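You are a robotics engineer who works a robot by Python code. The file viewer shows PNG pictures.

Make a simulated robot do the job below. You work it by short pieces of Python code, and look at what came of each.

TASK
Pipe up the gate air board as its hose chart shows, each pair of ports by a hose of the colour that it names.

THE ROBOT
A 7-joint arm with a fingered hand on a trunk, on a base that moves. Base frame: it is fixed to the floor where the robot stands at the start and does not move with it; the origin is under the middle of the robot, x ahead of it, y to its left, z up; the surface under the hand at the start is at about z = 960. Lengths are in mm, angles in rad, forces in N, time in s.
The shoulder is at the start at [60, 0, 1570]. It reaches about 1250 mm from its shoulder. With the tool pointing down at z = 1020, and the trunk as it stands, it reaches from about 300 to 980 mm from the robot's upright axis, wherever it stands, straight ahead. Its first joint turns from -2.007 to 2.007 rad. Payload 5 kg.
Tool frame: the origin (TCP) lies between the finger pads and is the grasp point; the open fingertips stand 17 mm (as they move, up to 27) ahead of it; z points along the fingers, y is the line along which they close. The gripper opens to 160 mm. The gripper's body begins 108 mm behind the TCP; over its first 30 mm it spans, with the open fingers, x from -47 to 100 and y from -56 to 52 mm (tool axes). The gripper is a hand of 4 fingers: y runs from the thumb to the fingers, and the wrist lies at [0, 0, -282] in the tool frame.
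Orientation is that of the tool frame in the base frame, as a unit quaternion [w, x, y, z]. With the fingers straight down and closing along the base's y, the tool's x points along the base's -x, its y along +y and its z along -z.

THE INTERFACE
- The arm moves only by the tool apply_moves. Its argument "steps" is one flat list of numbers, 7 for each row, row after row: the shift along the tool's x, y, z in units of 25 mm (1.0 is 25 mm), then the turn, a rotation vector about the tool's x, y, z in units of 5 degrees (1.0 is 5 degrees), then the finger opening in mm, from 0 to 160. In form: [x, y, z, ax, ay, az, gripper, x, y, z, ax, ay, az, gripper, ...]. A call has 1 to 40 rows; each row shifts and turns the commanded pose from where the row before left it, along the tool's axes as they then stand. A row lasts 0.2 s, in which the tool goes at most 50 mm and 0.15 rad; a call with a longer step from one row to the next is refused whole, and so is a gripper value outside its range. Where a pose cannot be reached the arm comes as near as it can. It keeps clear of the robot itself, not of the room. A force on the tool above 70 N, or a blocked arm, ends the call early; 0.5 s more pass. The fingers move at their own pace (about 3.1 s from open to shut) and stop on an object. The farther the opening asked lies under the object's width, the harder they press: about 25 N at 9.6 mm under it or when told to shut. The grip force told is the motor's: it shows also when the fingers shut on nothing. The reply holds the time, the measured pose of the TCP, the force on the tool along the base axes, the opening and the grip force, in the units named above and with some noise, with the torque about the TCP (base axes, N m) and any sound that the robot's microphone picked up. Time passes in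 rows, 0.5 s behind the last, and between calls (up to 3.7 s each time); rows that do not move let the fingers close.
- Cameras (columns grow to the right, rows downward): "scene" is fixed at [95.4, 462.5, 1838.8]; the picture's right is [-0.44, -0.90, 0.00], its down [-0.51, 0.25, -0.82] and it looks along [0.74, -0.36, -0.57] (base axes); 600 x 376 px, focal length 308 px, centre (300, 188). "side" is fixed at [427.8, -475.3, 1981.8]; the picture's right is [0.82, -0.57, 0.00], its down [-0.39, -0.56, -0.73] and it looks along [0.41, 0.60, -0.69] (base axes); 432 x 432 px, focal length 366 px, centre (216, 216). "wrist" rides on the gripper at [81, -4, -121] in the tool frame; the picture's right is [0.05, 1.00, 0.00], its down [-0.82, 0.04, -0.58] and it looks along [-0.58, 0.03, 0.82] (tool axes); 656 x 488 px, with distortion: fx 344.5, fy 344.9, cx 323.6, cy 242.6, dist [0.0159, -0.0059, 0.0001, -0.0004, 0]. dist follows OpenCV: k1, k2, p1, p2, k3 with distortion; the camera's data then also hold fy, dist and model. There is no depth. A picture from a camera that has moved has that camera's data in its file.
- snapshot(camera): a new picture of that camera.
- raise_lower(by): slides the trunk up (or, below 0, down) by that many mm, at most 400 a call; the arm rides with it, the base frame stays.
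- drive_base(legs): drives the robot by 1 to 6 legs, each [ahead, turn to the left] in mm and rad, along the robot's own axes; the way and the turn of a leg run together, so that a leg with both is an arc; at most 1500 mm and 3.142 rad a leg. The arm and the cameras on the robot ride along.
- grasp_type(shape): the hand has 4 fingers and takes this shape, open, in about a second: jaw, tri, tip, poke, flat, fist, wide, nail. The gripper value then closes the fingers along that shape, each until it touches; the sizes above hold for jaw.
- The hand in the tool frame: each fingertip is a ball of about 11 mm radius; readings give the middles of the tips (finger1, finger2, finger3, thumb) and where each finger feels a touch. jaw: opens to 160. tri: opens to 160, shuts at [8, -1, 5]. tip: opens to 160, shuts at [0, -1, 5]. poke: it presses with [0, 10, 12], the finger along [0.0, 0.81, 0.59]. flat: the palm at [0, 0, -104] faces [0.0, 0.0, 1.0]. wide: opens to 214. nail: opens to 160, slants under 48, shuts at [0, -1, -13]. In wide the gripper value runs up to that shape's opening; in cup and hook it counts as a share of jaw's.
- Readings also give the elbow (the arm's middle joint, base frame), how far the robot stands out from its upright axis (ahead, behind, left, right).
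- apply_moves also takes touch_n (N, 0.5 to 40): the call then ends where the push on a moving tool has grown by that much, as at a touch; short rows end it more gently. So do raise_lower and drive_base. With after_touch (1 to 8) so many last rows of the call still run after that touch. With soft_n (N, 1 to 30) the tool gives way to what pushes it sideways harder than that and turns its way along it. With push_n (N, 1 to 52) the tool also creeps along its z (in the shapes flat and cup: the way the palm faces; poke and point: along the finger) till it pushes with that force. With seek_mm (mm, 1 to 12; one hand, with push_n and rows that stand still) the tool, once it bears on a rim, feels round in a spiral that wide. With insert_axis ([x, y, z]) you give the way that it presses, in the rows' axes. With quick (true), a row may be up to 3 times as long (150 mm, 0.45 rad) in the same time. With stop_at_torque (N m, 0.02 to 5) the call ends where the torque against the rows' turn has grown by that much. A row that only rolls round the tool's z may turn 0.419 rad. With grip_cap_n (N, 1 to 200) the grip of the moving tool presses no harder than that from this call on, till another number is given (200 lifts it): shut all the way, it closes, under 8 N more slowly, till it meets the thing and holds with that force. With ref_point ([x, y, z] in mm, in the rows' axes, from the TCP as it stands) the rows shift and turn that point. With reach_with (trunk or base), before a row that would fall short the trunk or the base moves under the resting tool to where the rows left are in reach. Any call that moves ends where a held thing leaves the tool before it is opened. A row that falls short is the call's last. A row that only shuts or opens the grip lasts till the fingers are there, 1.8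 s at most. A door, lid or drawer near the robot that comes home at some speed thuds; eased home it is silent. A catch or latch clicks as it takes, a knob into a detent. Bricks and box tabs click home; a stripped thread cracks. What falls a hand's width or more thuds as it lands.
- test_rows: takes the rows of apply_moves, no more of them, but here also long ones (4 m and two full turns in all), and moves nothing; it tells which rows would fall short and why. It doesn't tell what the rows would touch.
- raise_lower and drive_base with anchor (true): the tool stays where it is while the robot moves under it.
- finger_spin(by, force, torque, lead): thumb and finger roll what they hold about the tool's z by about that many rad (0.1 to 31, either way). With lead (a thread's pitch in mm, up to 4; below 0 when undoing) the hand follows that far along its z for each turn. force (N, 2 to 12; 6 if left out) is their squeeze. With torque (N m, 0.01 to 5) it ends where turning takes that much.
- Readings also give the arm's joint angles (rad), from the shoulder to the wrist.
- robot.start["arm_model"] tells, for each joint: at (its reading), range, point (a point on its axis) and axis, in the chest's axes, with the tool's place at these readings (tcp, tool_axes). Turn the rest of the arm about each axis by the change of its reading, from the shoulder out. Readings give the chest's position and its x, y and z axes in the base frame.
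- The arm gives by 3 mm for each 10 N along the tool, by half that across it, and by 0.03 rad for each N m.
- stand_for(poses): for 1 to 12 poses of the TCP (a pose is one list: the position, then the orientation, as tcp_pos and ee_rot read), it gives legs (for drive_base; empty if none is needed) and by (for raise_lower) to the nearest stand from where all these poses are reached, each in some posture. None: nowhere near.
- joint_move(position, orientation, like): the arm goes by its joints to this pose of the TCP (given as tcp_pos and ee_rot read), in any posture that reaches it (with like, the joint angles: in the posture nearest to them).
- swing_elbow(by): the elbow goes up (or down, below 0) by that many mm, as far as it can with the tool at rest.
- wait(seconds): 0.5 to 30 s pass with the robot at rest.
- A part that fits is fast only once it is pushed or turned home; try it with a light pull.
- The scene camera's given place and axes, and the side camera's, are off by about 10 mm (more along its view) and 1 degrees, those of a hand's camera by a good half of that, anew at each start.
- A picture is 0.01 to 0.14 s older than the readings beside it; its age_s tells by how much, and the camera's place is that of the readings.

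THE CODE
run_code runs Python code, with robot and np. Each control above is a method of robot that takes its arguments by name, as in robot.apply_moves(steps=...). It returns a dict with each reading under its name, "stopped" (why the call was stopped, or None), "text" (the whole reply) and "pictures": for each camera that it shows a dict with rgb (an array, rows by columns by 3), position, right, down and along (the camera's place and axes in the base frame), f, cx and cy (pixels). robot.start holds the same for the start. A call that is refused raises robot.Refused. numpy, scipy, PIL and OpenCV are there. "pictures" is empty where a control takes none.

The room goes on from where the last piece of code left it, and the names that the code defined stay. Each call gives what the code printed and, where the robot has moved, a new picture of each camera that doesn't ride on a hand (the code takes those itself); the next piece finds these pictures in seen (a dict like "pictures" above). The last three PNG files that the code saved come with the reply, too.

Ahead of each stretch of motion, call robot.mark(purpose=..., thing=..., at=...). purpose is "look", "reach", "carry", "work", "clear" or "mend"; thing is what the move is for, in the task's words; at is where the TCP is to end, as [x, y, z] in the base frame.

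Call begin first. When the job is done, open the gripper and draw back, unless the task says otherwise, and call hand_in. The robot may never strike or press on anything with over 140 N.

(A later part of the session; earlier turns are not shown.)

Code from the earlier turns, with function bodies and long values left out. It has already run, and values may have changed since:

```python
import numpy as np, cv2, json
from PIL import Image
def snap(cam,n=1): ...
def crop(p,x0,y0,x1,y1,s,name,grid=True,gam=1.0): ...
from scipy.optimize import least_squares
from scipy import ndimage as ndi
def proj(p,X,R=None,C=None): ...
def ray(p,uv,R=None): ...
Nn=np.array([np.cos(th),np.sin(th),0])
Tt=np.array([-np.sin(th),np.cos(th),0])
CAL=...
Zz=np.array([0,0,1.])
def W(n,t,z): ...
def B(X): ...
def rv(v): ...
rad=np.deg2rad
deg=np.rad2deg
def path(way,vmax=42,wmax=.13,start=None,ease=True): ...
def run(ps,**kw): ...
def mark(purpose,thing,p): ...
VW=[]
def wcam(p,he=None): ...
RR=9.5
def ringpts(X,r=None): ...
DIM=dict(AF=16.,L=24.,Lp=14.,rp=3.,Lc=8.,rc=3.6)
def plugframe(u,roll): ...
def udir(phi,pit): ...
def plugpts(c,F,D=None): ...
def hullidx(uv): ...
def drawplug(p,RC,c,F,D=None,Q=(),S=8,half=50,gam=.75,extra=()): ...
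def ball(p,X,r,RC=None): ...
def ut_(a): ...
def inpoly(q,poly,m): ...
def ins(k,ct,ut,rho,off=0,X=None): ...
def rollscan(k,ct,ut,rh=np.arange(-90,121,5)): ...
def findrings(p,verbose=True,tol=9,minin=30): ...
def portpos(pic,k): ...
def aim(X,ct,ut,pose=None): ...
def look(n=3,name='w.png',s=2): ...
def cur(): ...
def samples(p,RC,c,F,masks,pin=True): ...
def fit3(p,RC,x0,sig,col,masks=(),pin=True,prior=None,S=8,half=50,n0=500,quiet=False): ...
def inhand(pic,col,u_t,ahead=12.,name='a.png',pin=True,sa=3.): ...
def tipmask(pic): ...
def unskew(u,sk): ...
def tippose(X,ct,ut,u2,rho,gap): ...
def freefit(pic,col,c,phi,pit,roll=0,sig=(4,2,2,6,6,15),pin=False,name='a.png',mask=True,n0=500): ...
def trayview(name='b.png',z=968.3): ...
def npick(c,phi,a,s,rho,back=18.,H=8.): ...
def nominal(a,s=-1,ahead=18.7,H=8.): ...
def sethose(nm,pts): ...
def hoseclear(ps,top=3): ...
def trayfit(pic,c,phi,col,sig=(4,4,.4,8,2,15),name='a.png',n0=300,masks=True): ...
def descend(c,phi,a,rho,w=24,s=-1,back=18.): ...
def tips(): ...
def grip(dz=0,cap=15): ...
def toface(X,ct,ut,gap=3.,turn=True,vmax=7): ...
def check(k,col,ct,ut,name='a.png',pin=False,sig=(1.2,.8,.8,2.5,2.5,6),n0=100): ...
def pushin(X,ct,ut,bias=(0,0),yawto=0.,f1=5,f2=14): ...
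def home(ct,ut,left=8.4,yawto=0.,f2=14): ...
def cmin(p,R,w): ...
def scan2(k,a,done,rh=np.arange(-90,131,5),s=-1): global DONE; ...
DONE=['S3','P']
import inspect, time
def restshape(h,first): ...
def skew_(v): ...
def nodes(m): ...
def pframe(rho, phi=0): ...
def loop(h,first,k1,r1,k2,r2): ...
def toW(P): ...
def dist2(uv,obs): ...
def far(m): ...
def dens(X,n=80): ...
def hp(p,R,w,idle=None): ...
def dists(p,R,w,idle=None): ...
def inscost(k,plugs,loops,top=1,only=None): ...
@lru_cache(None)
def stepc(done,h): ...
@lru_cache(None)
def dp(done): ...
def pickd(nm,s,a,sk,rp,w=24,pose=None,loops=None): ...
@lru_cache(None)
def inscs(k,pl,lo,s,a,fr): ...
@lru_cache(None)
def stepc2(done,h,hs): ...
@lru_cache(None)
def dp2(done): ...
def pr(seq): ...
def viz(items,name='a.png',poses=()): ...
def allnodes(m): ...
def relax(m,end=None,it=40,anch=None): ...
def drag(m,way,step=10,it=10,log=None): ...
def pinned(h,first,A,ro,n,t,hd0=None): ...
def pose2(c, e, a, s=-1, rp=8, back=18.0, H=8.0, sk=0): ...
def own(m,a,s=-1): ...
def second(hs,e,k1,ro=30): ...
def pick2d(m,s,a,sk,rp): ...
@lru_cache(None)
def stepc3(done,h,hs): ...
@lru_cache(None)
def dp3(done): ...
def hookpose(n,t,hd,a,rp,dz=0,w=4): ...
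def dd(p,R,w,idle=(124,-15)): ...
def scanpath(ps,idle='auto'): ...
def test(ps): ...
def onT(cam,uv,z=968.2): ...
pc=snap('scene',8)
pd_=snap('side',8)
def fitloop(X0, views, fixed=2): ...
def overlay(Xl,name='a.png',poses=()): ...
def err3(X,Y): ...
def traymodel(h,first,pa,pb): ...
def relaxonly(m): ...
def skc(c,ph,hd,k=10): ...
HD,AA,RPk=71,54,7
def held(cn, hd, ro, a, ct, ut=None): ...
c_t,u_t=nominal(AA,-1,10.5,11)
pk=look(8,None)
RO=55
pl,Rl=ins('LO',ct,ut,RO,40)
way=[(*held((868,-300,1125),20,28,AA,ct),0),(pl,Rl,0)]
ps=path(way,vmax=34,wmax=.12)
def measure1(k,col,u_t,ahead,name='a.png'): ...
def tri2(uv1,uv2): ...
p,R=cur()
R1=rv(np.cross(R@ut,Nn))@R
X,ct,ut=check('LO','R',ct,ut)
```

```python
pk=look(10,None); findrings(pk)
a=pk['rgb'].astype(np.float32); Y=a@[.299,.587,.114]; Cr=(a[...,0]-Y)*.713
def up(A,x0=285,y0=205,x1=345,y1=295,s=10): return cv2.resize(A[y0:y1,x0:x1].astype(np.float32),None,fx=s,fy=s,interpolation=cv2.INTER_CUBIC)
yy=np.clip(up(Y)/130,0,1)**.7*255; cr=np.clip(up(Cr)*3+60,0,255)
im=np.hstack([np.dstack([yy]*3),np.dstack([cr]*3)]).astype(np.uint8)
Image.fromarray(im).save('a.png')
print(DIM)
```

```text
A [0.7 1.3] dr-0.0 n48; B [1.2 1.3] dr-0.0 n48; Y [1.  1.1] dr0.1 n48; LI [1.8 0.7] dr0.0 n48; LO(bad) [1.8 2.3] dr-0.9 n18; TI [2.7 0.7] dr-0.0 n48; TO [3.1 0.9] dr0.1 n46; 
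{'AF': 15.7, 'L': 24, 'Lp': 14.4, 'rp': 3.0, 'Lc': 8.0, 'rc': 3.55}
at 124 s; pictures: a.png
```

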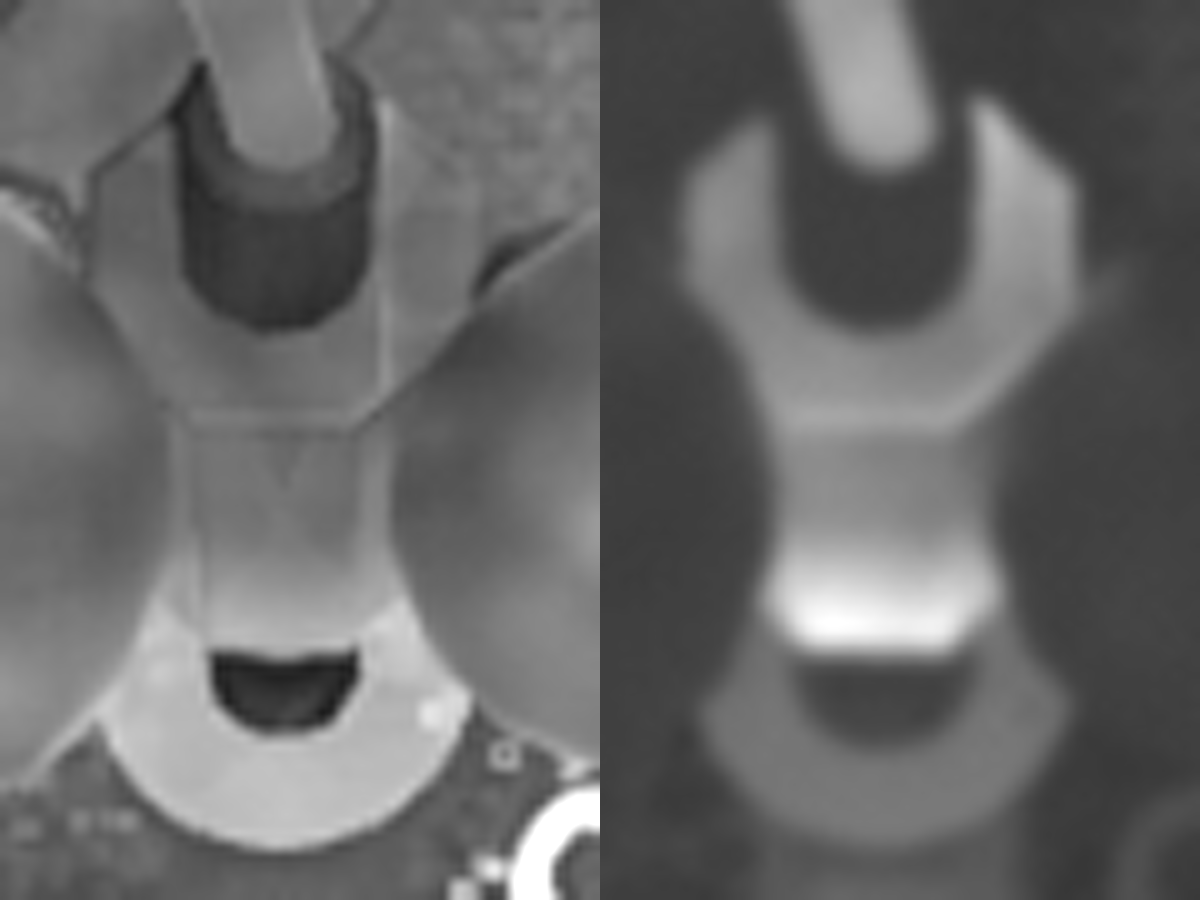

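```python
def lingrad(p):
    if 'lg' not in p:
        a=p['rgb'].astype(np.float32); Y=a@np.array([.299,.587,.114],np.float32); ch=[Y,(a[...,0]-Y)*.713*1.3,(a[...,2]-Y)*.564*1.3]
        p['lg']=np.array([[ndi.spline_filter(ndi.gaussian_filter(x,.65,order=o),3) for o in((0,1),(1,0))] for x in ch])
    return p['lg']
def edgeoff(p,q,n,rg):
    Gd=lingrad(p); s=np.arange(-rg-.25,rg+.3,.25); Q=q[:,None]+n[:,None]*s[None,:,None]; mc=lambda A:ndi.map_coordinates(A,[Q[...,1],Q[...,0]],order=3,prefilter=False,mode='nearest')
    g=np.array([mc(Gd[k,0])*n[:,:1]+mc(Gd[k,1])*n[:,1:] for k in range(3)]); e=np.sqrt((g**2).sum(0)); ii=e.argmax(1); em=e.max(1); ar=np.arange(len(q)); i2=np.clip(ii,1,len(s)-2)
    off=s[i2]+.125*(e[ar,i2-1]-e[ar,i2+1])/np.minimum(e[ar,i2-1]-2*e[ar,i2]+e[ar,i2+1],-1e-6); return off,np.where((ii>0)&(ii<len(s)-1),em,0)
def fine(p,c,F,pin=False,name='a.png',extra=(),quiet=False,sig=(3,3,3,4,4,8),S=10,half=42):
    RC=wcam(p); masks=tipmask(p); ub=B(F[:,0]); F0=plugframe(F[:,0],0)
    x0=np.r_[c,deg(np.arctan2(ub[1],ub[0])),deg(np.arcsin(ub[2])),deg(np.arctan2(F[:,1]@F0[:,2],F[:,1]@F0[:,1]))]; x=x0.copy(); un=lambda x:(x[:3],plugframe(udir(x[3],x[4]),rad(x[5])))
    for rg in(2.25,2,1.5,1.25,1.25):
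        I,J,K,ty,q,n=samples(p,RC,*un(x),masks,pin); off,em=edgeoff(p,q,n,rg); ok=em>2; Q=(q+n*off[:,None])[ok]; I,J,K,n=I[ok],J[ok],K[ok],n[ok]; wt=np.tanh(em[ok]/7)
        def res(d):
            uv=proj(p,np.vstack(plugpts(*un(x+d))),*RC); return np.r_[((uv[I]*(1-K)+uv[J]*K-Q)*n).sum(1)/.3*wt,(x+d-x0)/sig]
        r0=res(np.zeros(6)); Jm=np.array([(res(np.eye(6)[i]*.05)-r0)/.05 for i in range(6)]).T; d=np.zeros(6)
        for _ in range(10):
            r_=r0+Jm@d; w=1/np.sqrt(1+r_**2) if rg>1.6 else 1/(1+r_**2); w[len(I):]=1; Hh=Jm.T@(Jm*w[:,None]); d=-np.linalg.solve(Hh,Jm.T@(w*r0))
        x=x+d
    c,F=un(x)
    if not quiet: print('fine plug',B(c).round(1),'phi,pitch,roll',x[3:].round(1),'n',len(Q),'med',(np.median(np.abs(r_[:len(I)]/wt))*.3).round(2),'sd',np.sqrt(np.diag(np.linalg.inv(Hh))).round(1))
    if name: Image.fromarray(drawplug(p,RC,c,F,None,Q,S,half,.6,extra=list(extra))).save(name)
    return c,F
def ringfine(p,X,c,F):
    RC=wcam(p); masks=list(tipmask(p)); b=proj(p,plugpts(c,F)[0],*RC); masks.append(b[hullidx(b)]); pn=proj(p,plugpts(c,F)[1],*RC); masks.append(pn[hullidx(pn)])
    an=np.linspace(0,2*np.pi,72,endpoint=False); D=np.outer(np.cos(an),Tt)+np.outer(np.sin(an),Zz); x=np.zeros(2); sh=lambda x:X+Tt*x[0]+Zz*x[1]
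    for rg in(2.5,1.5,1.25):
        e=proj(p,sh(x)+RR*D,*RC); tg=np.roll(e,-1,0)-np.roll(e,1,0); n=np.c_[tg[:,1],-tg[:,0]]; n/=np.linalg.norm(n,axis=1)[:,None]; ok=np.ones(72,bool)
        for m_ in masks: ok&=~inpoly(e,m_,2.)
        off,em=edgeoff(p,e,n,rg); ok&=em>10
        if ok.sum()<12: print('ring hidden',ok.sum()); return X
        Q=e+n*off[:,None]; so=least_squares(lambda y:np.r_[((proj(p,sh(y)+RR*D,*RC)-Q)*n).sum(1)[ok]/.25,y/.7],x,loss='cauchy'); x=so.x
    print('ring shift',x.round(2),'n',ok.sum(),'med',(np.median(np.abs(so.fun))*.25).round(2)); return sh(x)
p,R=pk['tcp']; X=portpos(pk,'LO')
u=R@ut; c_,F_=fine(pk,p+R@ct,plugframe(u,rad(15)),name=None); X2=ringfine(pk,X,c_,F_)
c_,F_=fine(pk,c_,F_,extra=[proj(pk,ringpts(X2,r_),*wcam(pk)) for r_ in(3.7,9.5)])
print(B(c_+F_[:,0]*26.4-X2).round(2))
```

```text
port LO [ 927.9 -342.2 1214.2] shift [0.8 0.7 1. ] ['A', 'B', 'Y', 'LI', 'TI', 'TO']
fine plug [ 896.4 -342.3 1214.2] phi,pitch,roll [ 2.1  0.3 17.2] n 101 med 0.31 sd [0.3 0.2 0.1 0.2 0.3 0.6]
ring shift [-0.66 -0.1 ] n 28 med 0.06
fine plug [ 896.4 -342.3 1214.2] phi,pitch,roll [ 2.1  0.3 17.5] n 100 med 0.32 sd [0.3 0.2 0.1 0.2 0.3 0.6]
[-5.13  1.58  0.25]
at 124 s; pictures: a.png
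```

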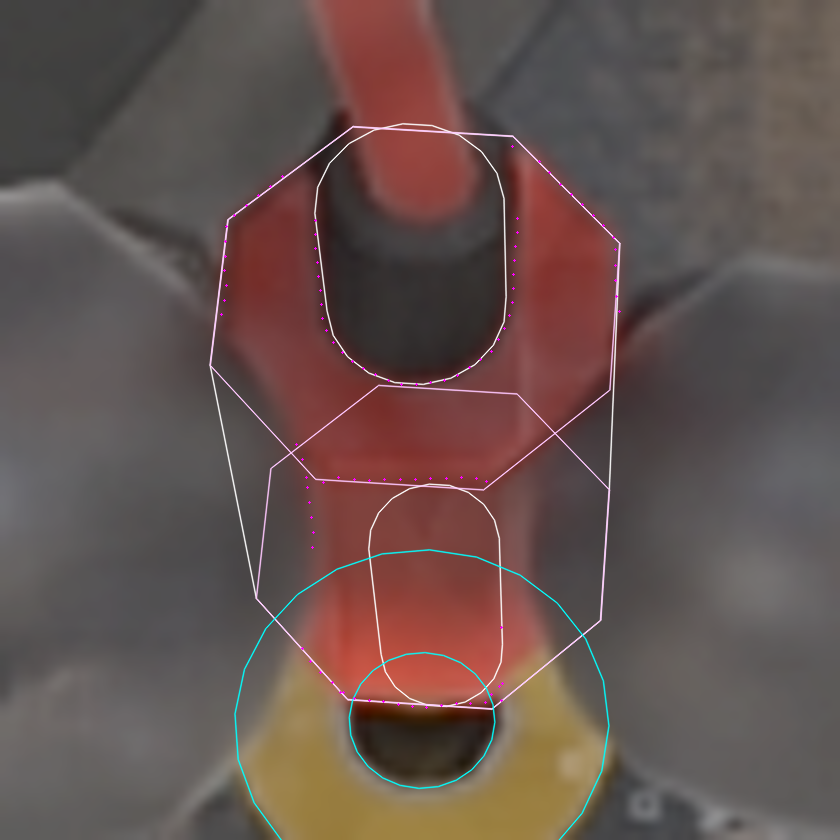

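```python
def fscore(p,c,F,pin=False):
    I,J,K,ty,q,n=samples(p,wcam(p),c,F,tipmask(p),pin); off,em=edgeoff(p,q,n,1.25); return (np.tanh(em/7)*np.exp(-.5*(off/.35)**2)).sum()/(len(q)+10)
def finem(p,c,F,N=40,pin=False,name='a.png',X=None,sp=(1.2,.35,.35,2,2,3.5),**kw):
    rng=np.random.default_rng(0); out=[]; d=c-wcam(p)[1]; d/=np.linalg.norm(d); e1=np.cross(d,Zz); e1/=np.linalg.norm(e1); e2=np.cross(d,e1)
    for i in range(N):
        z=rng.normal(size=6)*sp*(i>0); F1=F@rv(rad(z[[5,3,4]])); c1=c+d*z[0]+e1*z[1]+e2*z[2]; c1=c1+(F1[:,0]-F[:,0])*10
        try: c1,F1=fine(p,c1,F1,pin,None,quiet=True); out.append((fscore(p,c1,F1,pin),c1,F1))
        except Exception as e: pass
    out.sort(key=lambda t:-t[0]); print('scores',[round(o[0],2) for o in out[:5]],'tips',[B(o[1]+o[2][:,0]*26.4-out[0][1]-out[0][2][:,0]*26.4).round(1).tolist() for o in out[1:5]])
    ex=[] if X is None else [proj(p,ringpts(X,r_),*wcam(p)) for r_ in(3.7,9.5)]
    return fine(p,out[0][1],out[0][2],pin,name,extra=ex,**kw)
t0=time.time(); c_,F_=finem(pk,c_,F_,X=X2); print(B(c_+F_[:,0]*26.4-X2).round(2),time.time()-t0)
```

```text
scores [np.float64(0.41), np.float64(0.4), np.float64(0.4), np.float64(0.4), np.float64(0.4)] tips [[-0.1, 0.1, 0.2], [0.0, 0.1, 0.2], [0.0, 0.1, 0.2], [0.0, 0.1, 0.2]]
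fine plug [ 896.2 -342.6 1213.9] phi,pitch,roll [ 1.  -1.7 20. ] n 104 med 0.27 sd [0.3 0.2 0.1 0.2 0.3 0.5]
[-5.33  0.76 -0.96] 3.652176856994629
at 124 s; pictures: a.png
```

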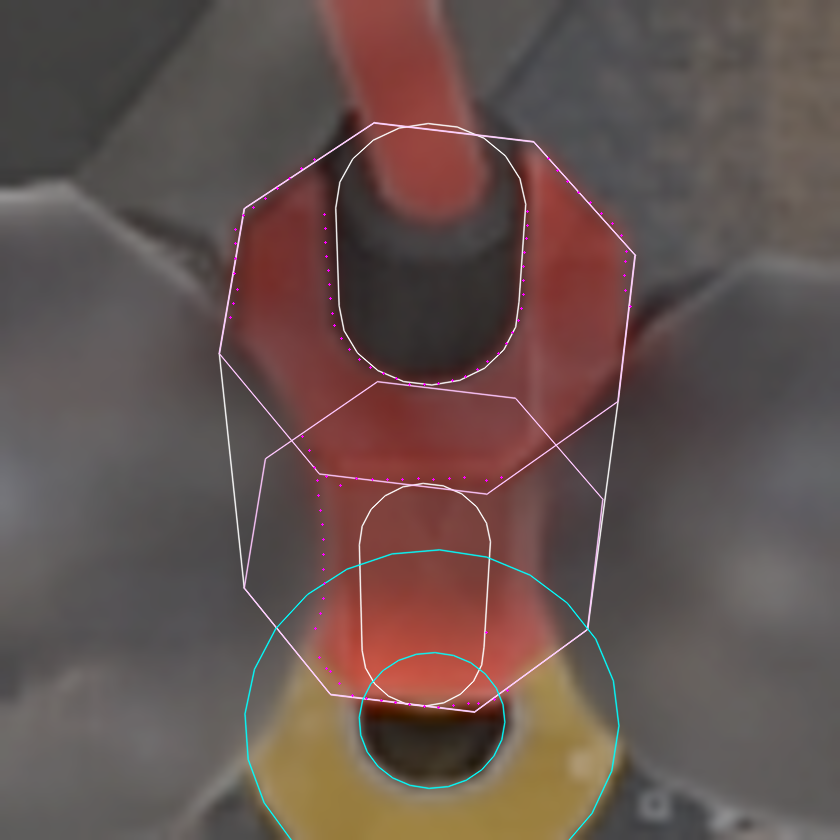

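```python
def bigmask(p,g=2.5):
    out=[]
    for m_ in tipmask(p):
        c0=m_.mean(0); d=m_-c0; out.append(c0+d*(1+g/np.linalg.norm(d,axis=1))[:,None])
    return out
src=inspect.getsource(fine).replace('masks=tipmask(p)','masks=bigmask(p)'); exec(src)
def handF(R,u):
    F0=plugframe(u,0); y=R[:,1]; ro=(deg(np.arctan2(y@F0[:,2],y@F0[:,1]))+22.5)%45-22.5; return plugframe(u,rad(ro))
DIM['rc']=3.7
p,R=pk['tcp']
for st in (ut,unskew(ut,0),unskew(ut_(-60),1)):
    c_,F_=fine(pk,p+R@ct,handF(R,R@st),sig=(3,3,3,4,4,.5),extra=[proj(pk,ringpts(X2,r_),*wcam(pk)) for r_ in(3.7,9.5)]+[np.array(m_) for m_ in bigmask(pk)]); print(B(c_+F_[:,0]*26.4-X2).round(2))
```

```text
fine plug [ 897.  -342.  1213.9] phi,pitch,roll [ 1.4 -0.1 14.8] n 87 med 0.16 sd [0.3 0.2 0.1 0.2 0.3 0.4]
[-4.49  1.54 -0.21]
fine plug [ 897.  -342.  1213.9] phi,pitch,roll [ 1.4 -0.1 14.8] n 87 med 0.16 sd [0.3 0.2 0.1 0.2 0.3 0.4]
[-4.49  1.54 -0.22]
fine plug [ 897.  -342.  1213.9] phi,pitch,roll [ 1.4 -0.1 14.8] n 87 med 0.16 sd [0.3 0.2 0.1 0.2 0.3 0.4]
[-4.5   1.54 -0.22]
at 124 s; pictures: a.png
```

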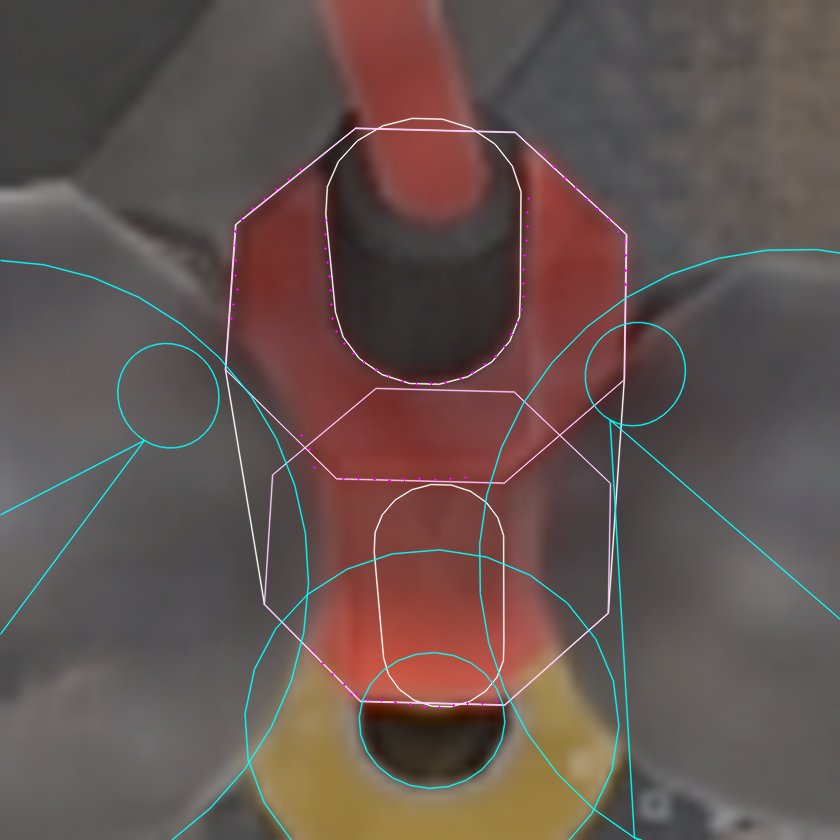

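```python
def bigmask(pic,g=.7):
    p,R=pic['tcp']; t=np.array(pic['tips'])+[0,1.4,0]; out=[]
    for k,s in((1,1),(3,-1)):
        X=p+R@t[k]; out.append(np.vstack([ball(pic,X,11.2+g),ball(pic,X+R@np.array([0,s*25,-10]),12+g),ball(pic,X+R@np.array([0,-s*5,11.5]),2.)]))
    return out
src=inspect.getsource(ringfine).replace('list(tipmask(p))','list(bigmask(p,.2))'); exec(src)
def check2(k,col,ct,ut,coarse=True,name='a.png',pk=None):
    pk=pk or look(6,None); findrings(pk,False); p,R=pk['tcp']; X=portpos(pk,k); c,F=p+R@ct,handF(R,R@ut)
    if coarse:
        ub=B(F[:,0]); F0=plugframe(F[:,0],0); x0=np.r_[c,deg(np.arctan2(ub[1],ub[0])),deg(np.arcsin(ub[2])),deg(np.arctan2(F[:,1]@F0[:,2],F[:,1]@F0[:,1]))]
        c,F,_=fit3(pk,wcam(pk),x0,(1.5,1,1,4,4,1.),col,bigmask(pk),False,n0=120,quiet=True)
    c,F=fine(pk,c,handF(R,F[:,0]),name=None,quiet=True,sig=(3,3,3,4,4,.7)); X=ringfine(pk,X,c,F)
    c,F=fine(pk,c,F,name=name,sig=(3,3,3,4,4,1),extra=[proj(pk,ringpts(X,r_),*wcam(pk)) for r_ in(3.7,9.5)])
    ct,ut=R.T@(c-p),R.T@F[:,0]; g=(pk['tips'][1]+pk['tips'][3])/2; up=np.array([0,0,-1.])+ut*ut[2]; up/=np.linalg.norm(up)
    print('in hand: a',deg(np.arctan2(-ut[0],ut[2])).round(1),'skew',deg(np.arcsin(ut[1])).round(1),'ahead',((ct-g)@ut).round(1),'below',(-(ct-g)@up).round(1)); aim(X,ct,ut); return X,ct,ut
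def start(X,ct,ut,depth=7.5,f=3.5,bias=(0,0),step=1.5):
    p,R=cur(); tip=p+R@(ct+ut*26.4); d=X+W(0,*bias)-tip; gap=d@Nn; d-=Nn*gap
    ks=np.linspace(0,gap+depth,max(3,int((gap+depth)/step)+1))[1:]
    r=run([(p+d+Nn*min(1,max(0,gap-2)),R,0)]+[(p+d+Nn*k,R,0) for k in ks],touch_n=f); dep=(cur()[0]-p)@Nn-gap; print('depth about',dep.round(1)); return dep
X,ct,ut=check2('LO','R',ct,ut,pk=pk)
start(X,ct,ut,bias=(.25,-.1)); X,ct,ut=check2('LO','R',ct,ut)
```

```text
port LO [ 927.9 -342.2 1214.2] shift [0.8 0.7 1. ] ['A', 'B', 'Y', 'LI', 'TI', 'TO']
ring shift [-0.65 -0.08] n 26 med 0.06
fine plug [ 896.9 -342.  1214. ] phi,pitch,roll [ 1.5  0.1 13.8] n 100 med 0.21 sd [0.3 0.2 0.1 0.2 0.2 0.5]
in hand: a 61.3 skew 2.2 ahead 13.6 below 12.4
pin tip - port (n,t,z) [-4.6  1.5 -0. ] yaw,pitch 1.5 0.1
t 125.7 stop stopped in row 8: the force on the tool changed by as much as was asked; the commanded pose now lies on the row's line, as far along as the tool got ntz [ 897.2 -344.6 1216.6] F [-1.2  0.1  0.5] M [0.02, -0.03, 0.04] w 5.6 gf 15.2 q [0.794, 1.349, 1.009, 0.948, 0.127, 1.162, -1.953]
    fingertips: [[29.7, 106.0, 0.5], [0.9, 12.4, -11.7], [-30.4, 99.7, 2.9], [0.5, -18.7, -12.7]] | touch: [-, [-0.8, 4.8, -1.6], -, [1.8, -9.7, -1.3]] | joints allow a turn about the tool's z of: [5.236, -1.396] | stopped in row 8: the force on the tool changed by as much as was asked; the commanded pose now lies on the row's line, as far along as the tool got
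depth about 2.9
port LO [ 927.1 -341.8 1213. ] shift [ 0.   1.2 -0.2] ['B', 'Y', 'LI', 'TI', 'TO']
ring shift [-0.63  0.01] n 19 med 0.06
fine plug [ 903.9 -343.6 1213.2] phi,pitch,roll [ 2.5  0.8 17.3] n 106 med 0.15 sd [0.3 0.2 0.1 0.2 0.2 0.4]
in hand: a 60.7 skew 3.3 ahead 13.7 below 11.9
pin tip - port (n,t,z) [ 3.2 -0.1  0.6] yaw,pitch 2.5 0.8
at 126 s; pictures: scene, side, a.png
```

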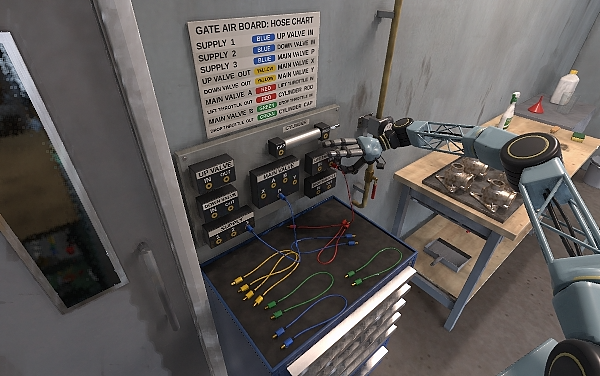

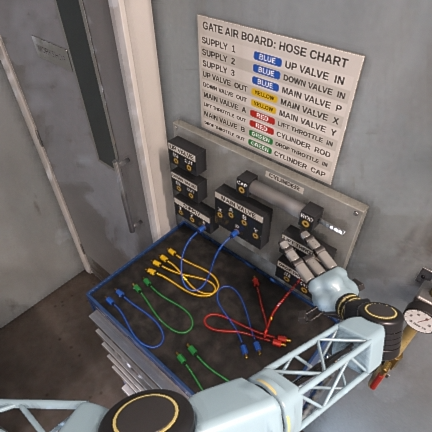

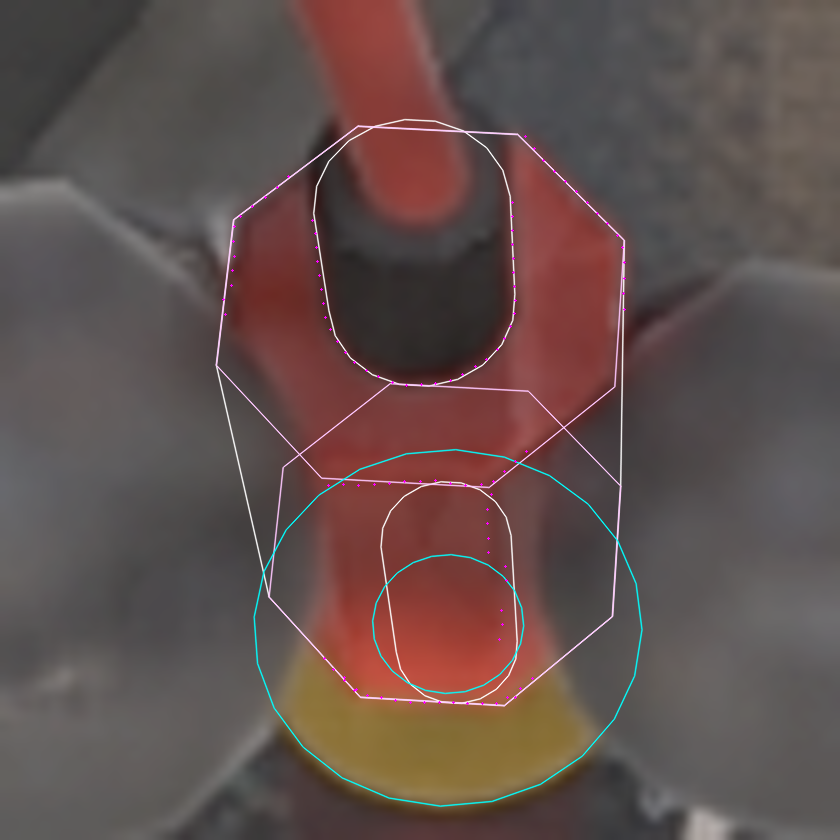

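```python
def deeper(X,ct,ut,depth=8.,f=4.5,gain=.8):
    p,R=cur(); c=p+R@ct; now=(c+R@ut*26.4-X)@Nn; d=X-(c+R@ut*2); d-=Nn*(d@Nn); d*=gain
    ks=np.linspace(0,depth-now,max(3,int((depth-now)/1.4)+2))[1:]
    r=run([(p+d+Nn*k,R,0) for k in ks]+[(p+d+Nn*ks[-1],R,0)],touch_n=f); return r
deeper(X,ct,ut); X,ct,ut=check2('LO','R',ct,ut)
```

```text
t 126.9 stop None ntz [ 899.8 -343.9 1217.7] F [-5.3 -0.9  0.1] M [0.0, 0.01, -0.02] w 5.0 gf 14.7 q [0.785, 1.351, 1.007, 0.935, 0.127, 1.166, -1.95]
    fingertips: [[29.7, 106.0, 0.5], [0.9, 12.4, -11.7], [-30.0, 95.0, 4.2], [0.4, -18.4, -12.8]] | touch: [-, [-0.7, 5.9, -2.1], -, [1.9, -9.9, -1.1]] | joints allow a turn about the tool's z of: [5.236, -1.222]
port LO [ 927.3 -341.7 1212.3] shift [ 0.2  1.3 -0.9] ['B', 'Y', 'LI', 'TI', 'TO']
ring shift [-0.76 -0.3 ] n 18 med 0.05
fine plug [ 907.7 -342.5 1212.1] phi,pitch,roll [ 0.2  0.6 15.4] n 106 med 0.15 sd [0.3 0.2 0.1 0.2 0.2 0.4]
in hand: a 62.7 skew 2.0 ahead 13.7 below 12.6
pin tip - port (n,t,z) [6.8 0.  0.4] yaw,pitch 0.2 0.6
at 127 s; pictures: scene, side, a.png
```

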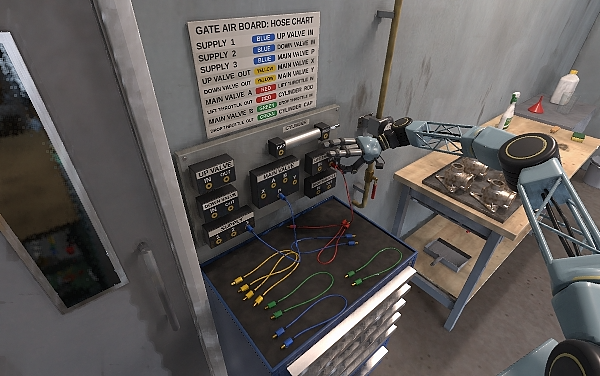

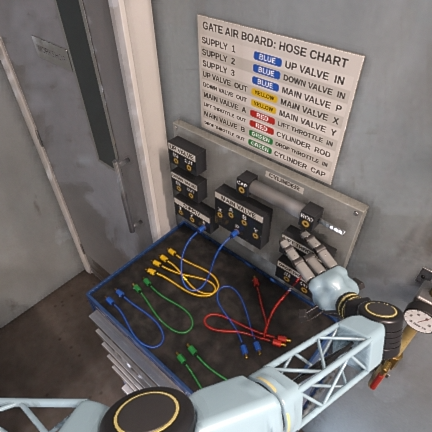

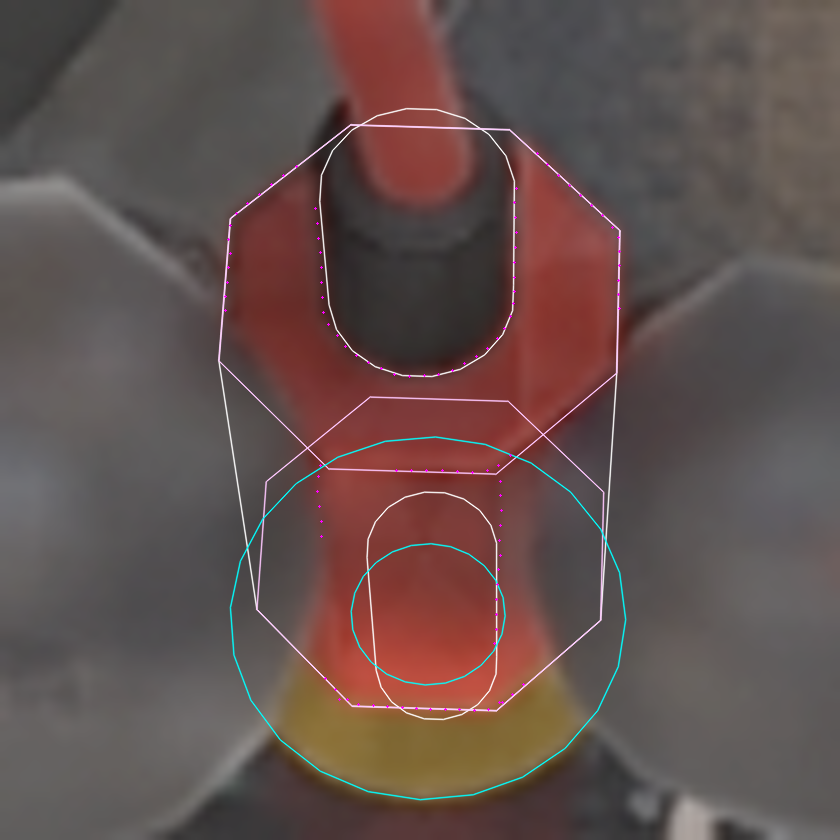

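```python
p,R=cur(); mark('work','red hose plug into LIFT THROTTLE OUT',p+Nn*8)
r=run([(p+Nn*k,R,0) for k in(0.3,1,2.4,3.8,5.2,6.6,8,9,9)],touch_n=12,grip_cap_n=25)
X,ct,ut=check2('LO','R',ct,ut)
```

```text
t 128.9 stop None ntz [ 909.1 -342.4 1217.4] F [-5.  -1.4 -0.3] M [0.04, 0.05, 0.02] w 4.3 gf 25.4 q [0.764, 1.361, 1.005, 0.897, 0.126, 1.182, -1.943]
    fingertips: [[29.7, 106.0, 0.5], [0.9, 12.4, -11.7], [-30.0, 95.0, 4.2], [0.4, -18.4, -12.8]] | touch: [-, [3.6, 6.6, -1.7], -, [2.3, -10.3, -0.9]] | joints allow a turn about the tool's z of: [5.236, -1.222]
port LO [ 927.8 -342.4 1213.8] shift [0.7 0.5 0.6] ['B', 'Y', 'LI', 'TI', 'TO']
ring shift [-0.72 -0.11] n 13 med 0.08
fine plug [ 911.8 -342.8 1213.7] phi,pitch,roll [-0.2  0.6 18.3] n 138 med 0.11 sd [0.2 0.2 0.1 0.1 0.2 0.3]
in hand: a 63.0 skew 1.9 ahead 8.7 below 13.0
pin tip - port (n,t,z) [10.4  0.3  0.3] yaw,pitch -0.2 0.6
at 129 s; pictures: scene, side, a.png
```

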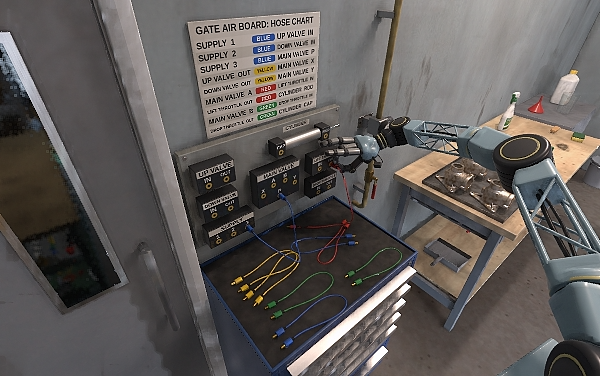

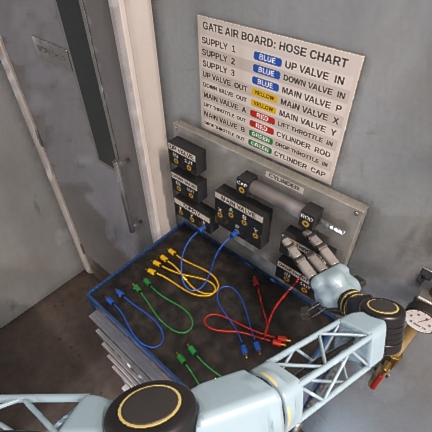

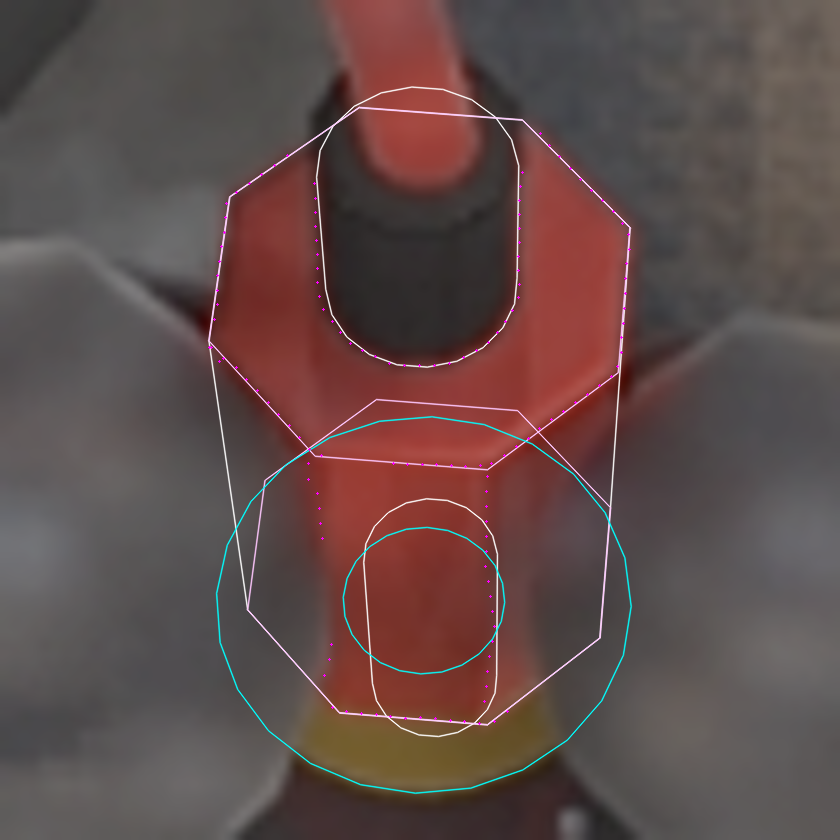

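```python
def behind(X,R,depth,gap=2.,w=5.5):
    # hand pose with the nails' front corners 'gap' behind the back face of a plug that is 'depth' in the bore
    corner=np.array([-7.4,-.2,.3]); return X+Nn*(depth-38.4-gap)-R@corner
p,R=cur(); pb=behind(X,R,6.8); d=pb-p; dn=d@Nn; dl=d-Nn*dn; print(B(d).round(1))
run([(p-Nn*.7,R,19),(p-Nn*2,R,19),(p+Nn*dn*.5+dl*.6,R,19),(pb,R,17),(pb,R,5.5)],grip_cap_n=15)
pk=look(6); findrings(pk,False); X=portpos(pk,'LO')
c_,F_=freefit(pk,'R',X+Nn*(8-26.4),0,0,15,sig=(3,1,1,3,3,8),name=None); c_,F_=fine(pk,c_,F_); print(B(c_+F_[:,0]*26.4-X).round(1))
p,R=cur(); print('back face centre in tool',(R.T@(c_-F_[:,0]*12-p)).round(1))
```

```text
[-21.8   3.7  -3.9]
t 132.0 stop None ntz [ 889.1 -338.6 1211.4] F [ 0.5 -0.1  0. ] M [0.01, 0.01, 0.01] w 6.3 gf 0.1 q [0.817, 1.339, 1.011, 1.002, 0.129, 1.133, -1.962]
    fingertips: [[30.6, 121.1, -11.5], [0.4, 11.9, -11.6], [-29.4, 119.6, -9.0], [-0.1, -16.3, -14.2]] | joints allow a turn about the tool's z of: [5.411, -1.396]
port LO [ 927.7 -342.7 1213.3] shift [0.6 0.3 0.1] ['A', 'B', 'Y', 'LI', 'TI', 'TO']
plug [ 910.6 -343.5 1214. ] phi,pitch,roll [-2.3  2.5 21.5] score 0.59 n 92 med 0.23 sd [0.6 0.4 0.1 0.2 0.2 0.5]
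fine plug [ 911.6 -343.  1213.1] phi,pitch,roll [-1.3  1.5 19.7] n 71 med 0.12 sd [1.1 0.6 0.2 0.2 0.2 0.5]
[10.3 -0.9  0.5]
back face centre in tool [-10.9   0.3   2. ]
at 132 s; pictures: scene, side, w.png, a.png
```

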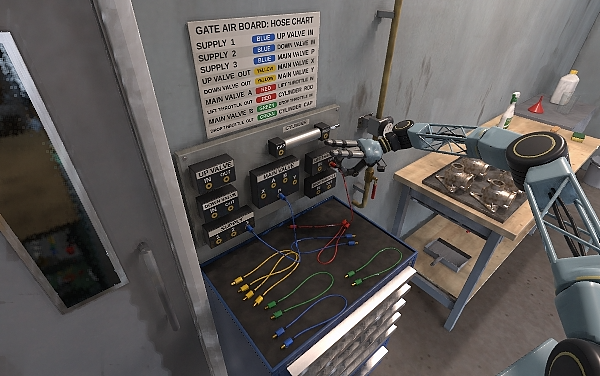

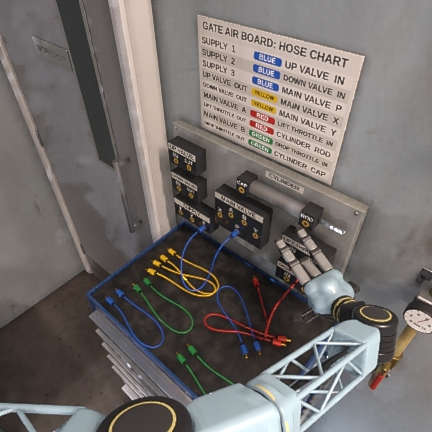

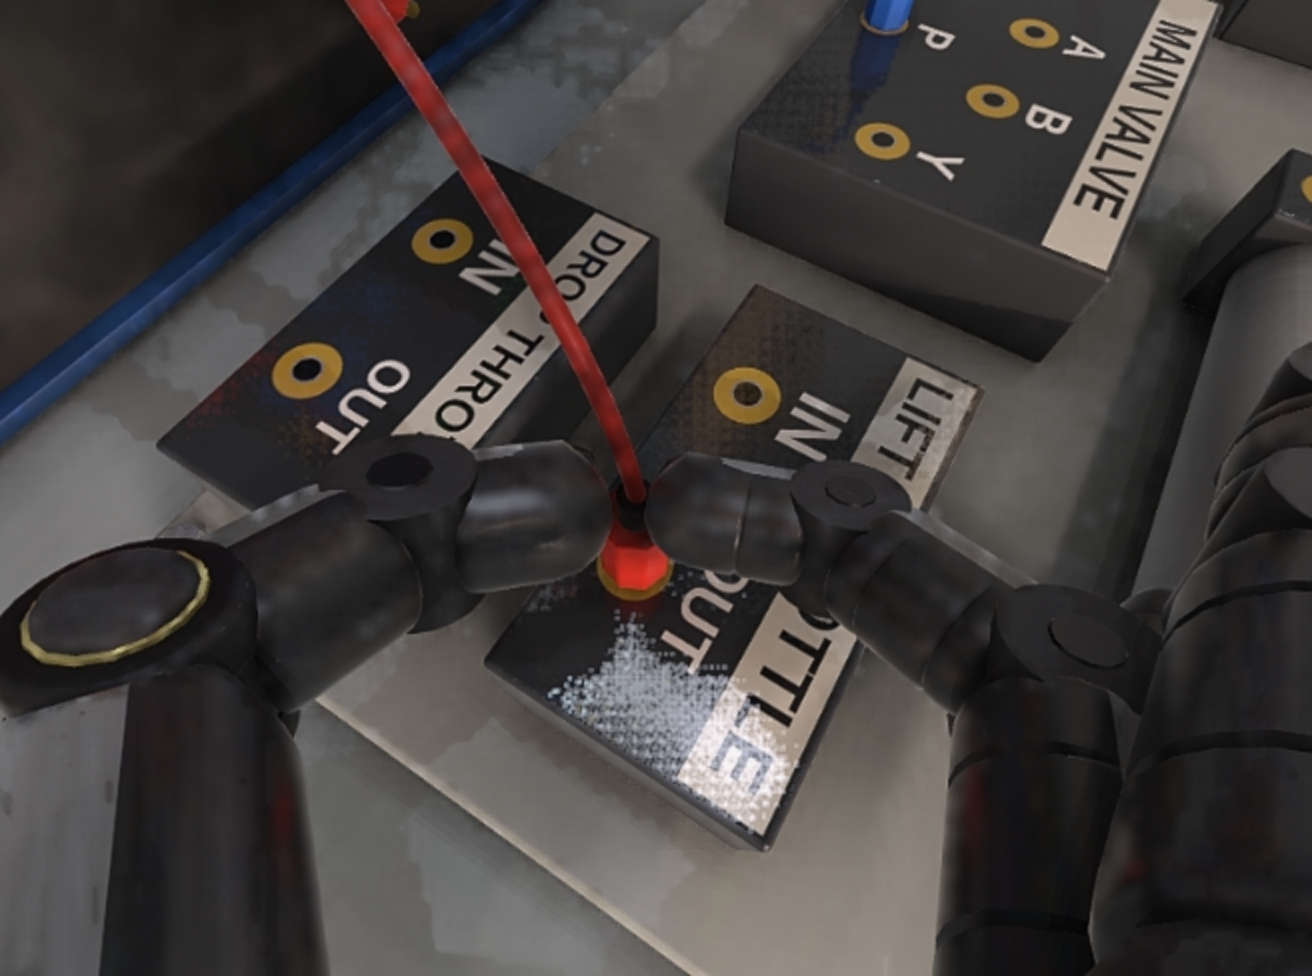

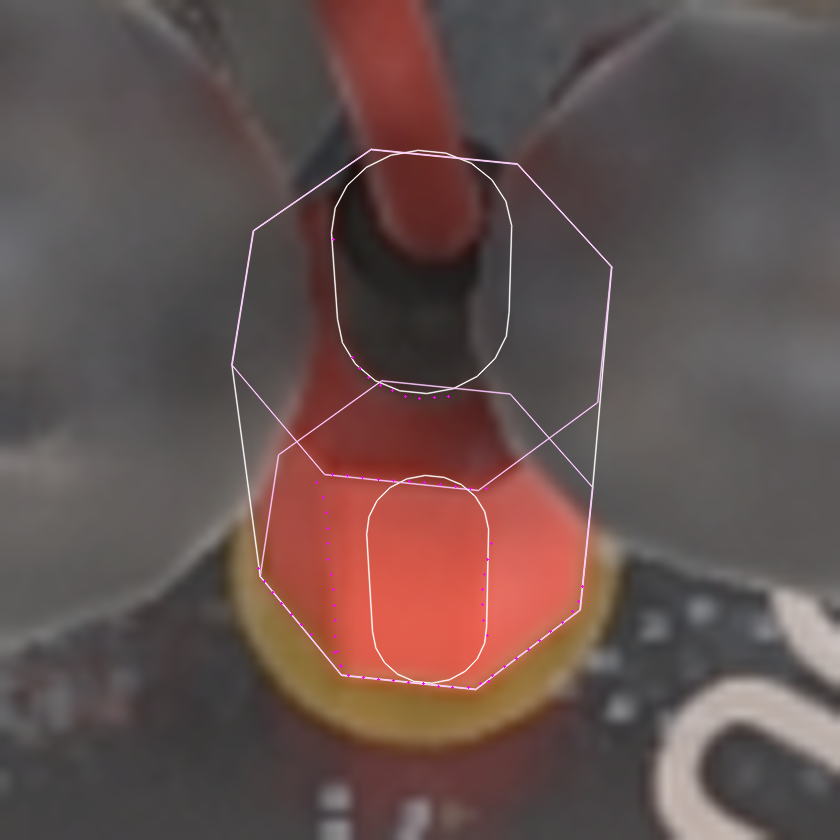

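```python
p,R=cur(); q=p+R[:,1]*.9
r=run([(q+Nn*k,R,5.5) for k in(1.6,3.2,4.6,6,7.4,8.8,10.2,11.4,12.4,12.4)],touch_n=14)
pk=look(6); findrings(pk,False); X=portpos(pk,'LO')
c_,F_=freefit(pk,'R',X+Nn*(13-26.4),0,0,19,sig=(3,1,1,3,3,5),name=None); c_,F_=fine(pk,c_,F_); print(B(c_+F_[:,0]*26.4-X).round(1))
```

```text
t 134.5 stop None ntz [ 896.9 -341.6 1212.2] F [-11.1  -0.9  -2.7] M [0.11, -0.47, 0.09] w 6.3 gf 0.1 q [0.798, 1.353, 1.011, 0.96, 0.127, 1.148, -1.967]
    fingertips: [[30.7, 122.1, -13.6], [0.6, 13.1, -12.3], [-29.9, 124.4, -15.3], [-0.1, -16.1, -14.3]] | touch: [-, -, [-38.1, 125.0, -11.1], [-7.5, -6.9, -1.8]] | joints allow a turn about the tool's z of: [5.236, -1.396] | heard: snap
port LO [ 927.5 -343.  1214.3] shift [ 0.4 -0.   1.1] ['A', 'B', 'Y', 'LI', 'TI', 'TO']
plug [ 915.3 -344.1 1214.4] phi,pitch,roll [-0.2  2.2 17.4] score 0.45 n 62 med 0.17 sd [0.7 0.4 0.2 0.2 0.3 0.6]
fine plug [ 916.6 -343.4 1213.9] phi,pitch,roll [ 0.8  0.9 16.2] n 63 med 0.16 sd [1.  0.6 0.2 0.2 0.2 0.5]
[15.5 -0.1 -0. ]
at 135 s; pictures: scene, side, w.png, a.png
```

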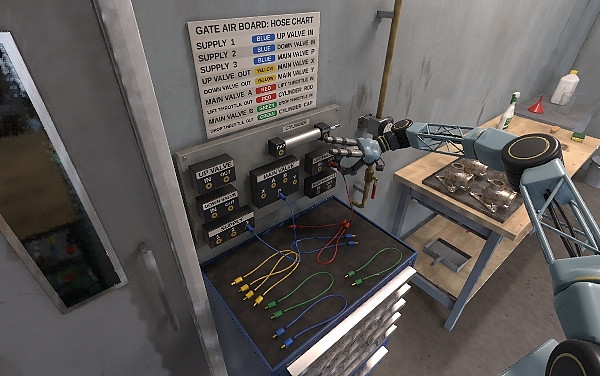

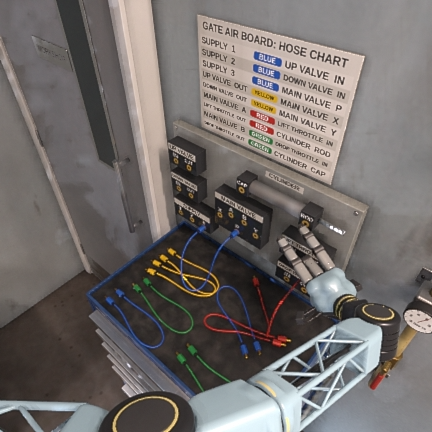

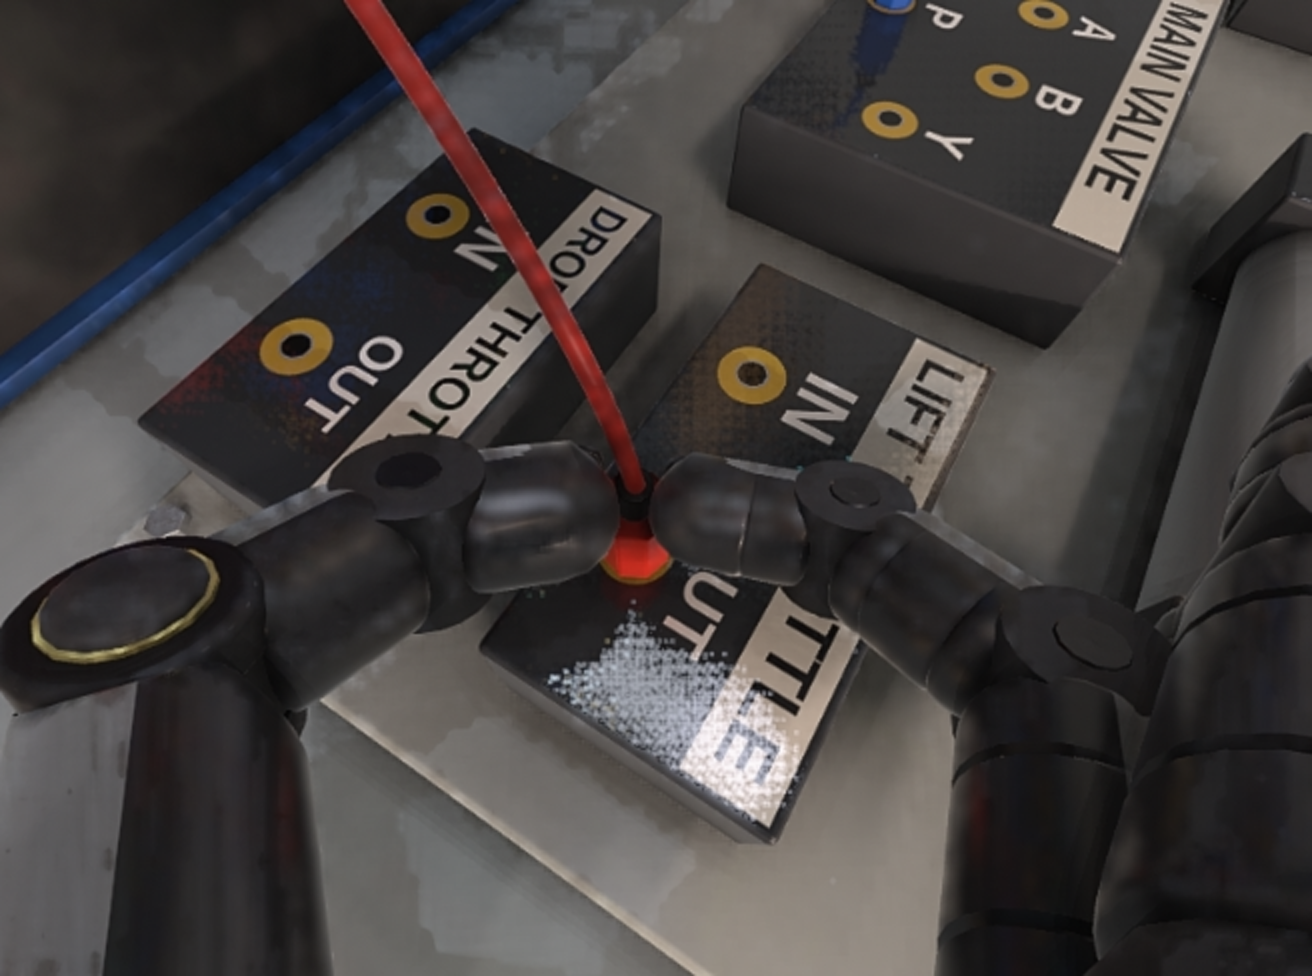

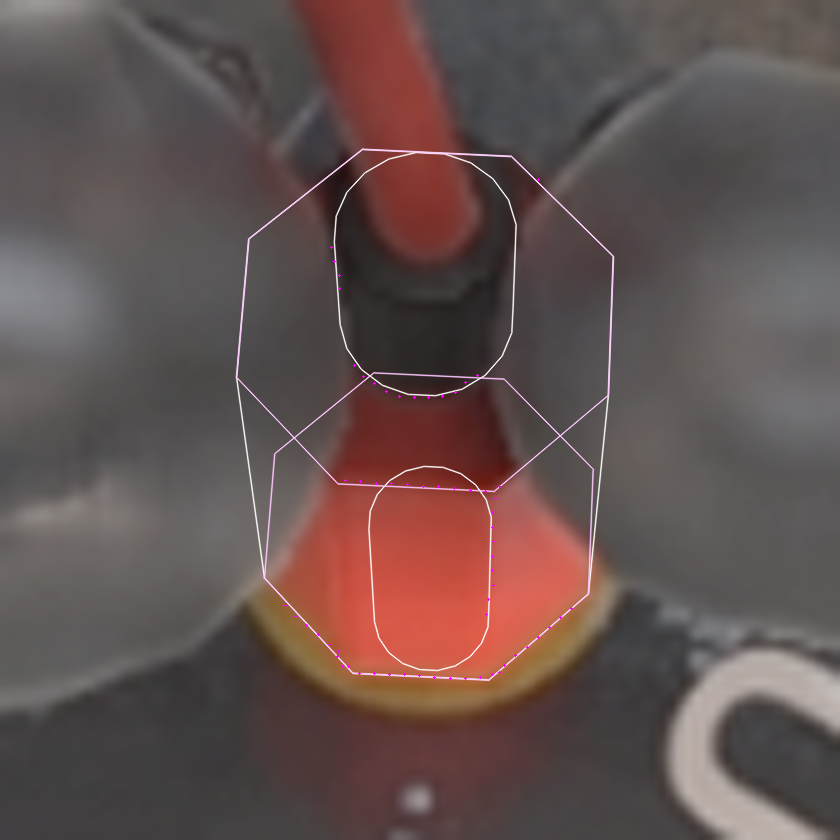

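```python
DONE.append('LO')
pc=snap('scene',8); pd_=snap('side',8)
a=crop(pc,265,140,395,265,7,None); b=crop(pd_,215,250,340,375,7,None)
Image.fromarray(np.hstack([a,b])).save('a.png'); trayview('b.png')
```

```text
at 135 s; pictures: a.png, b.png
```

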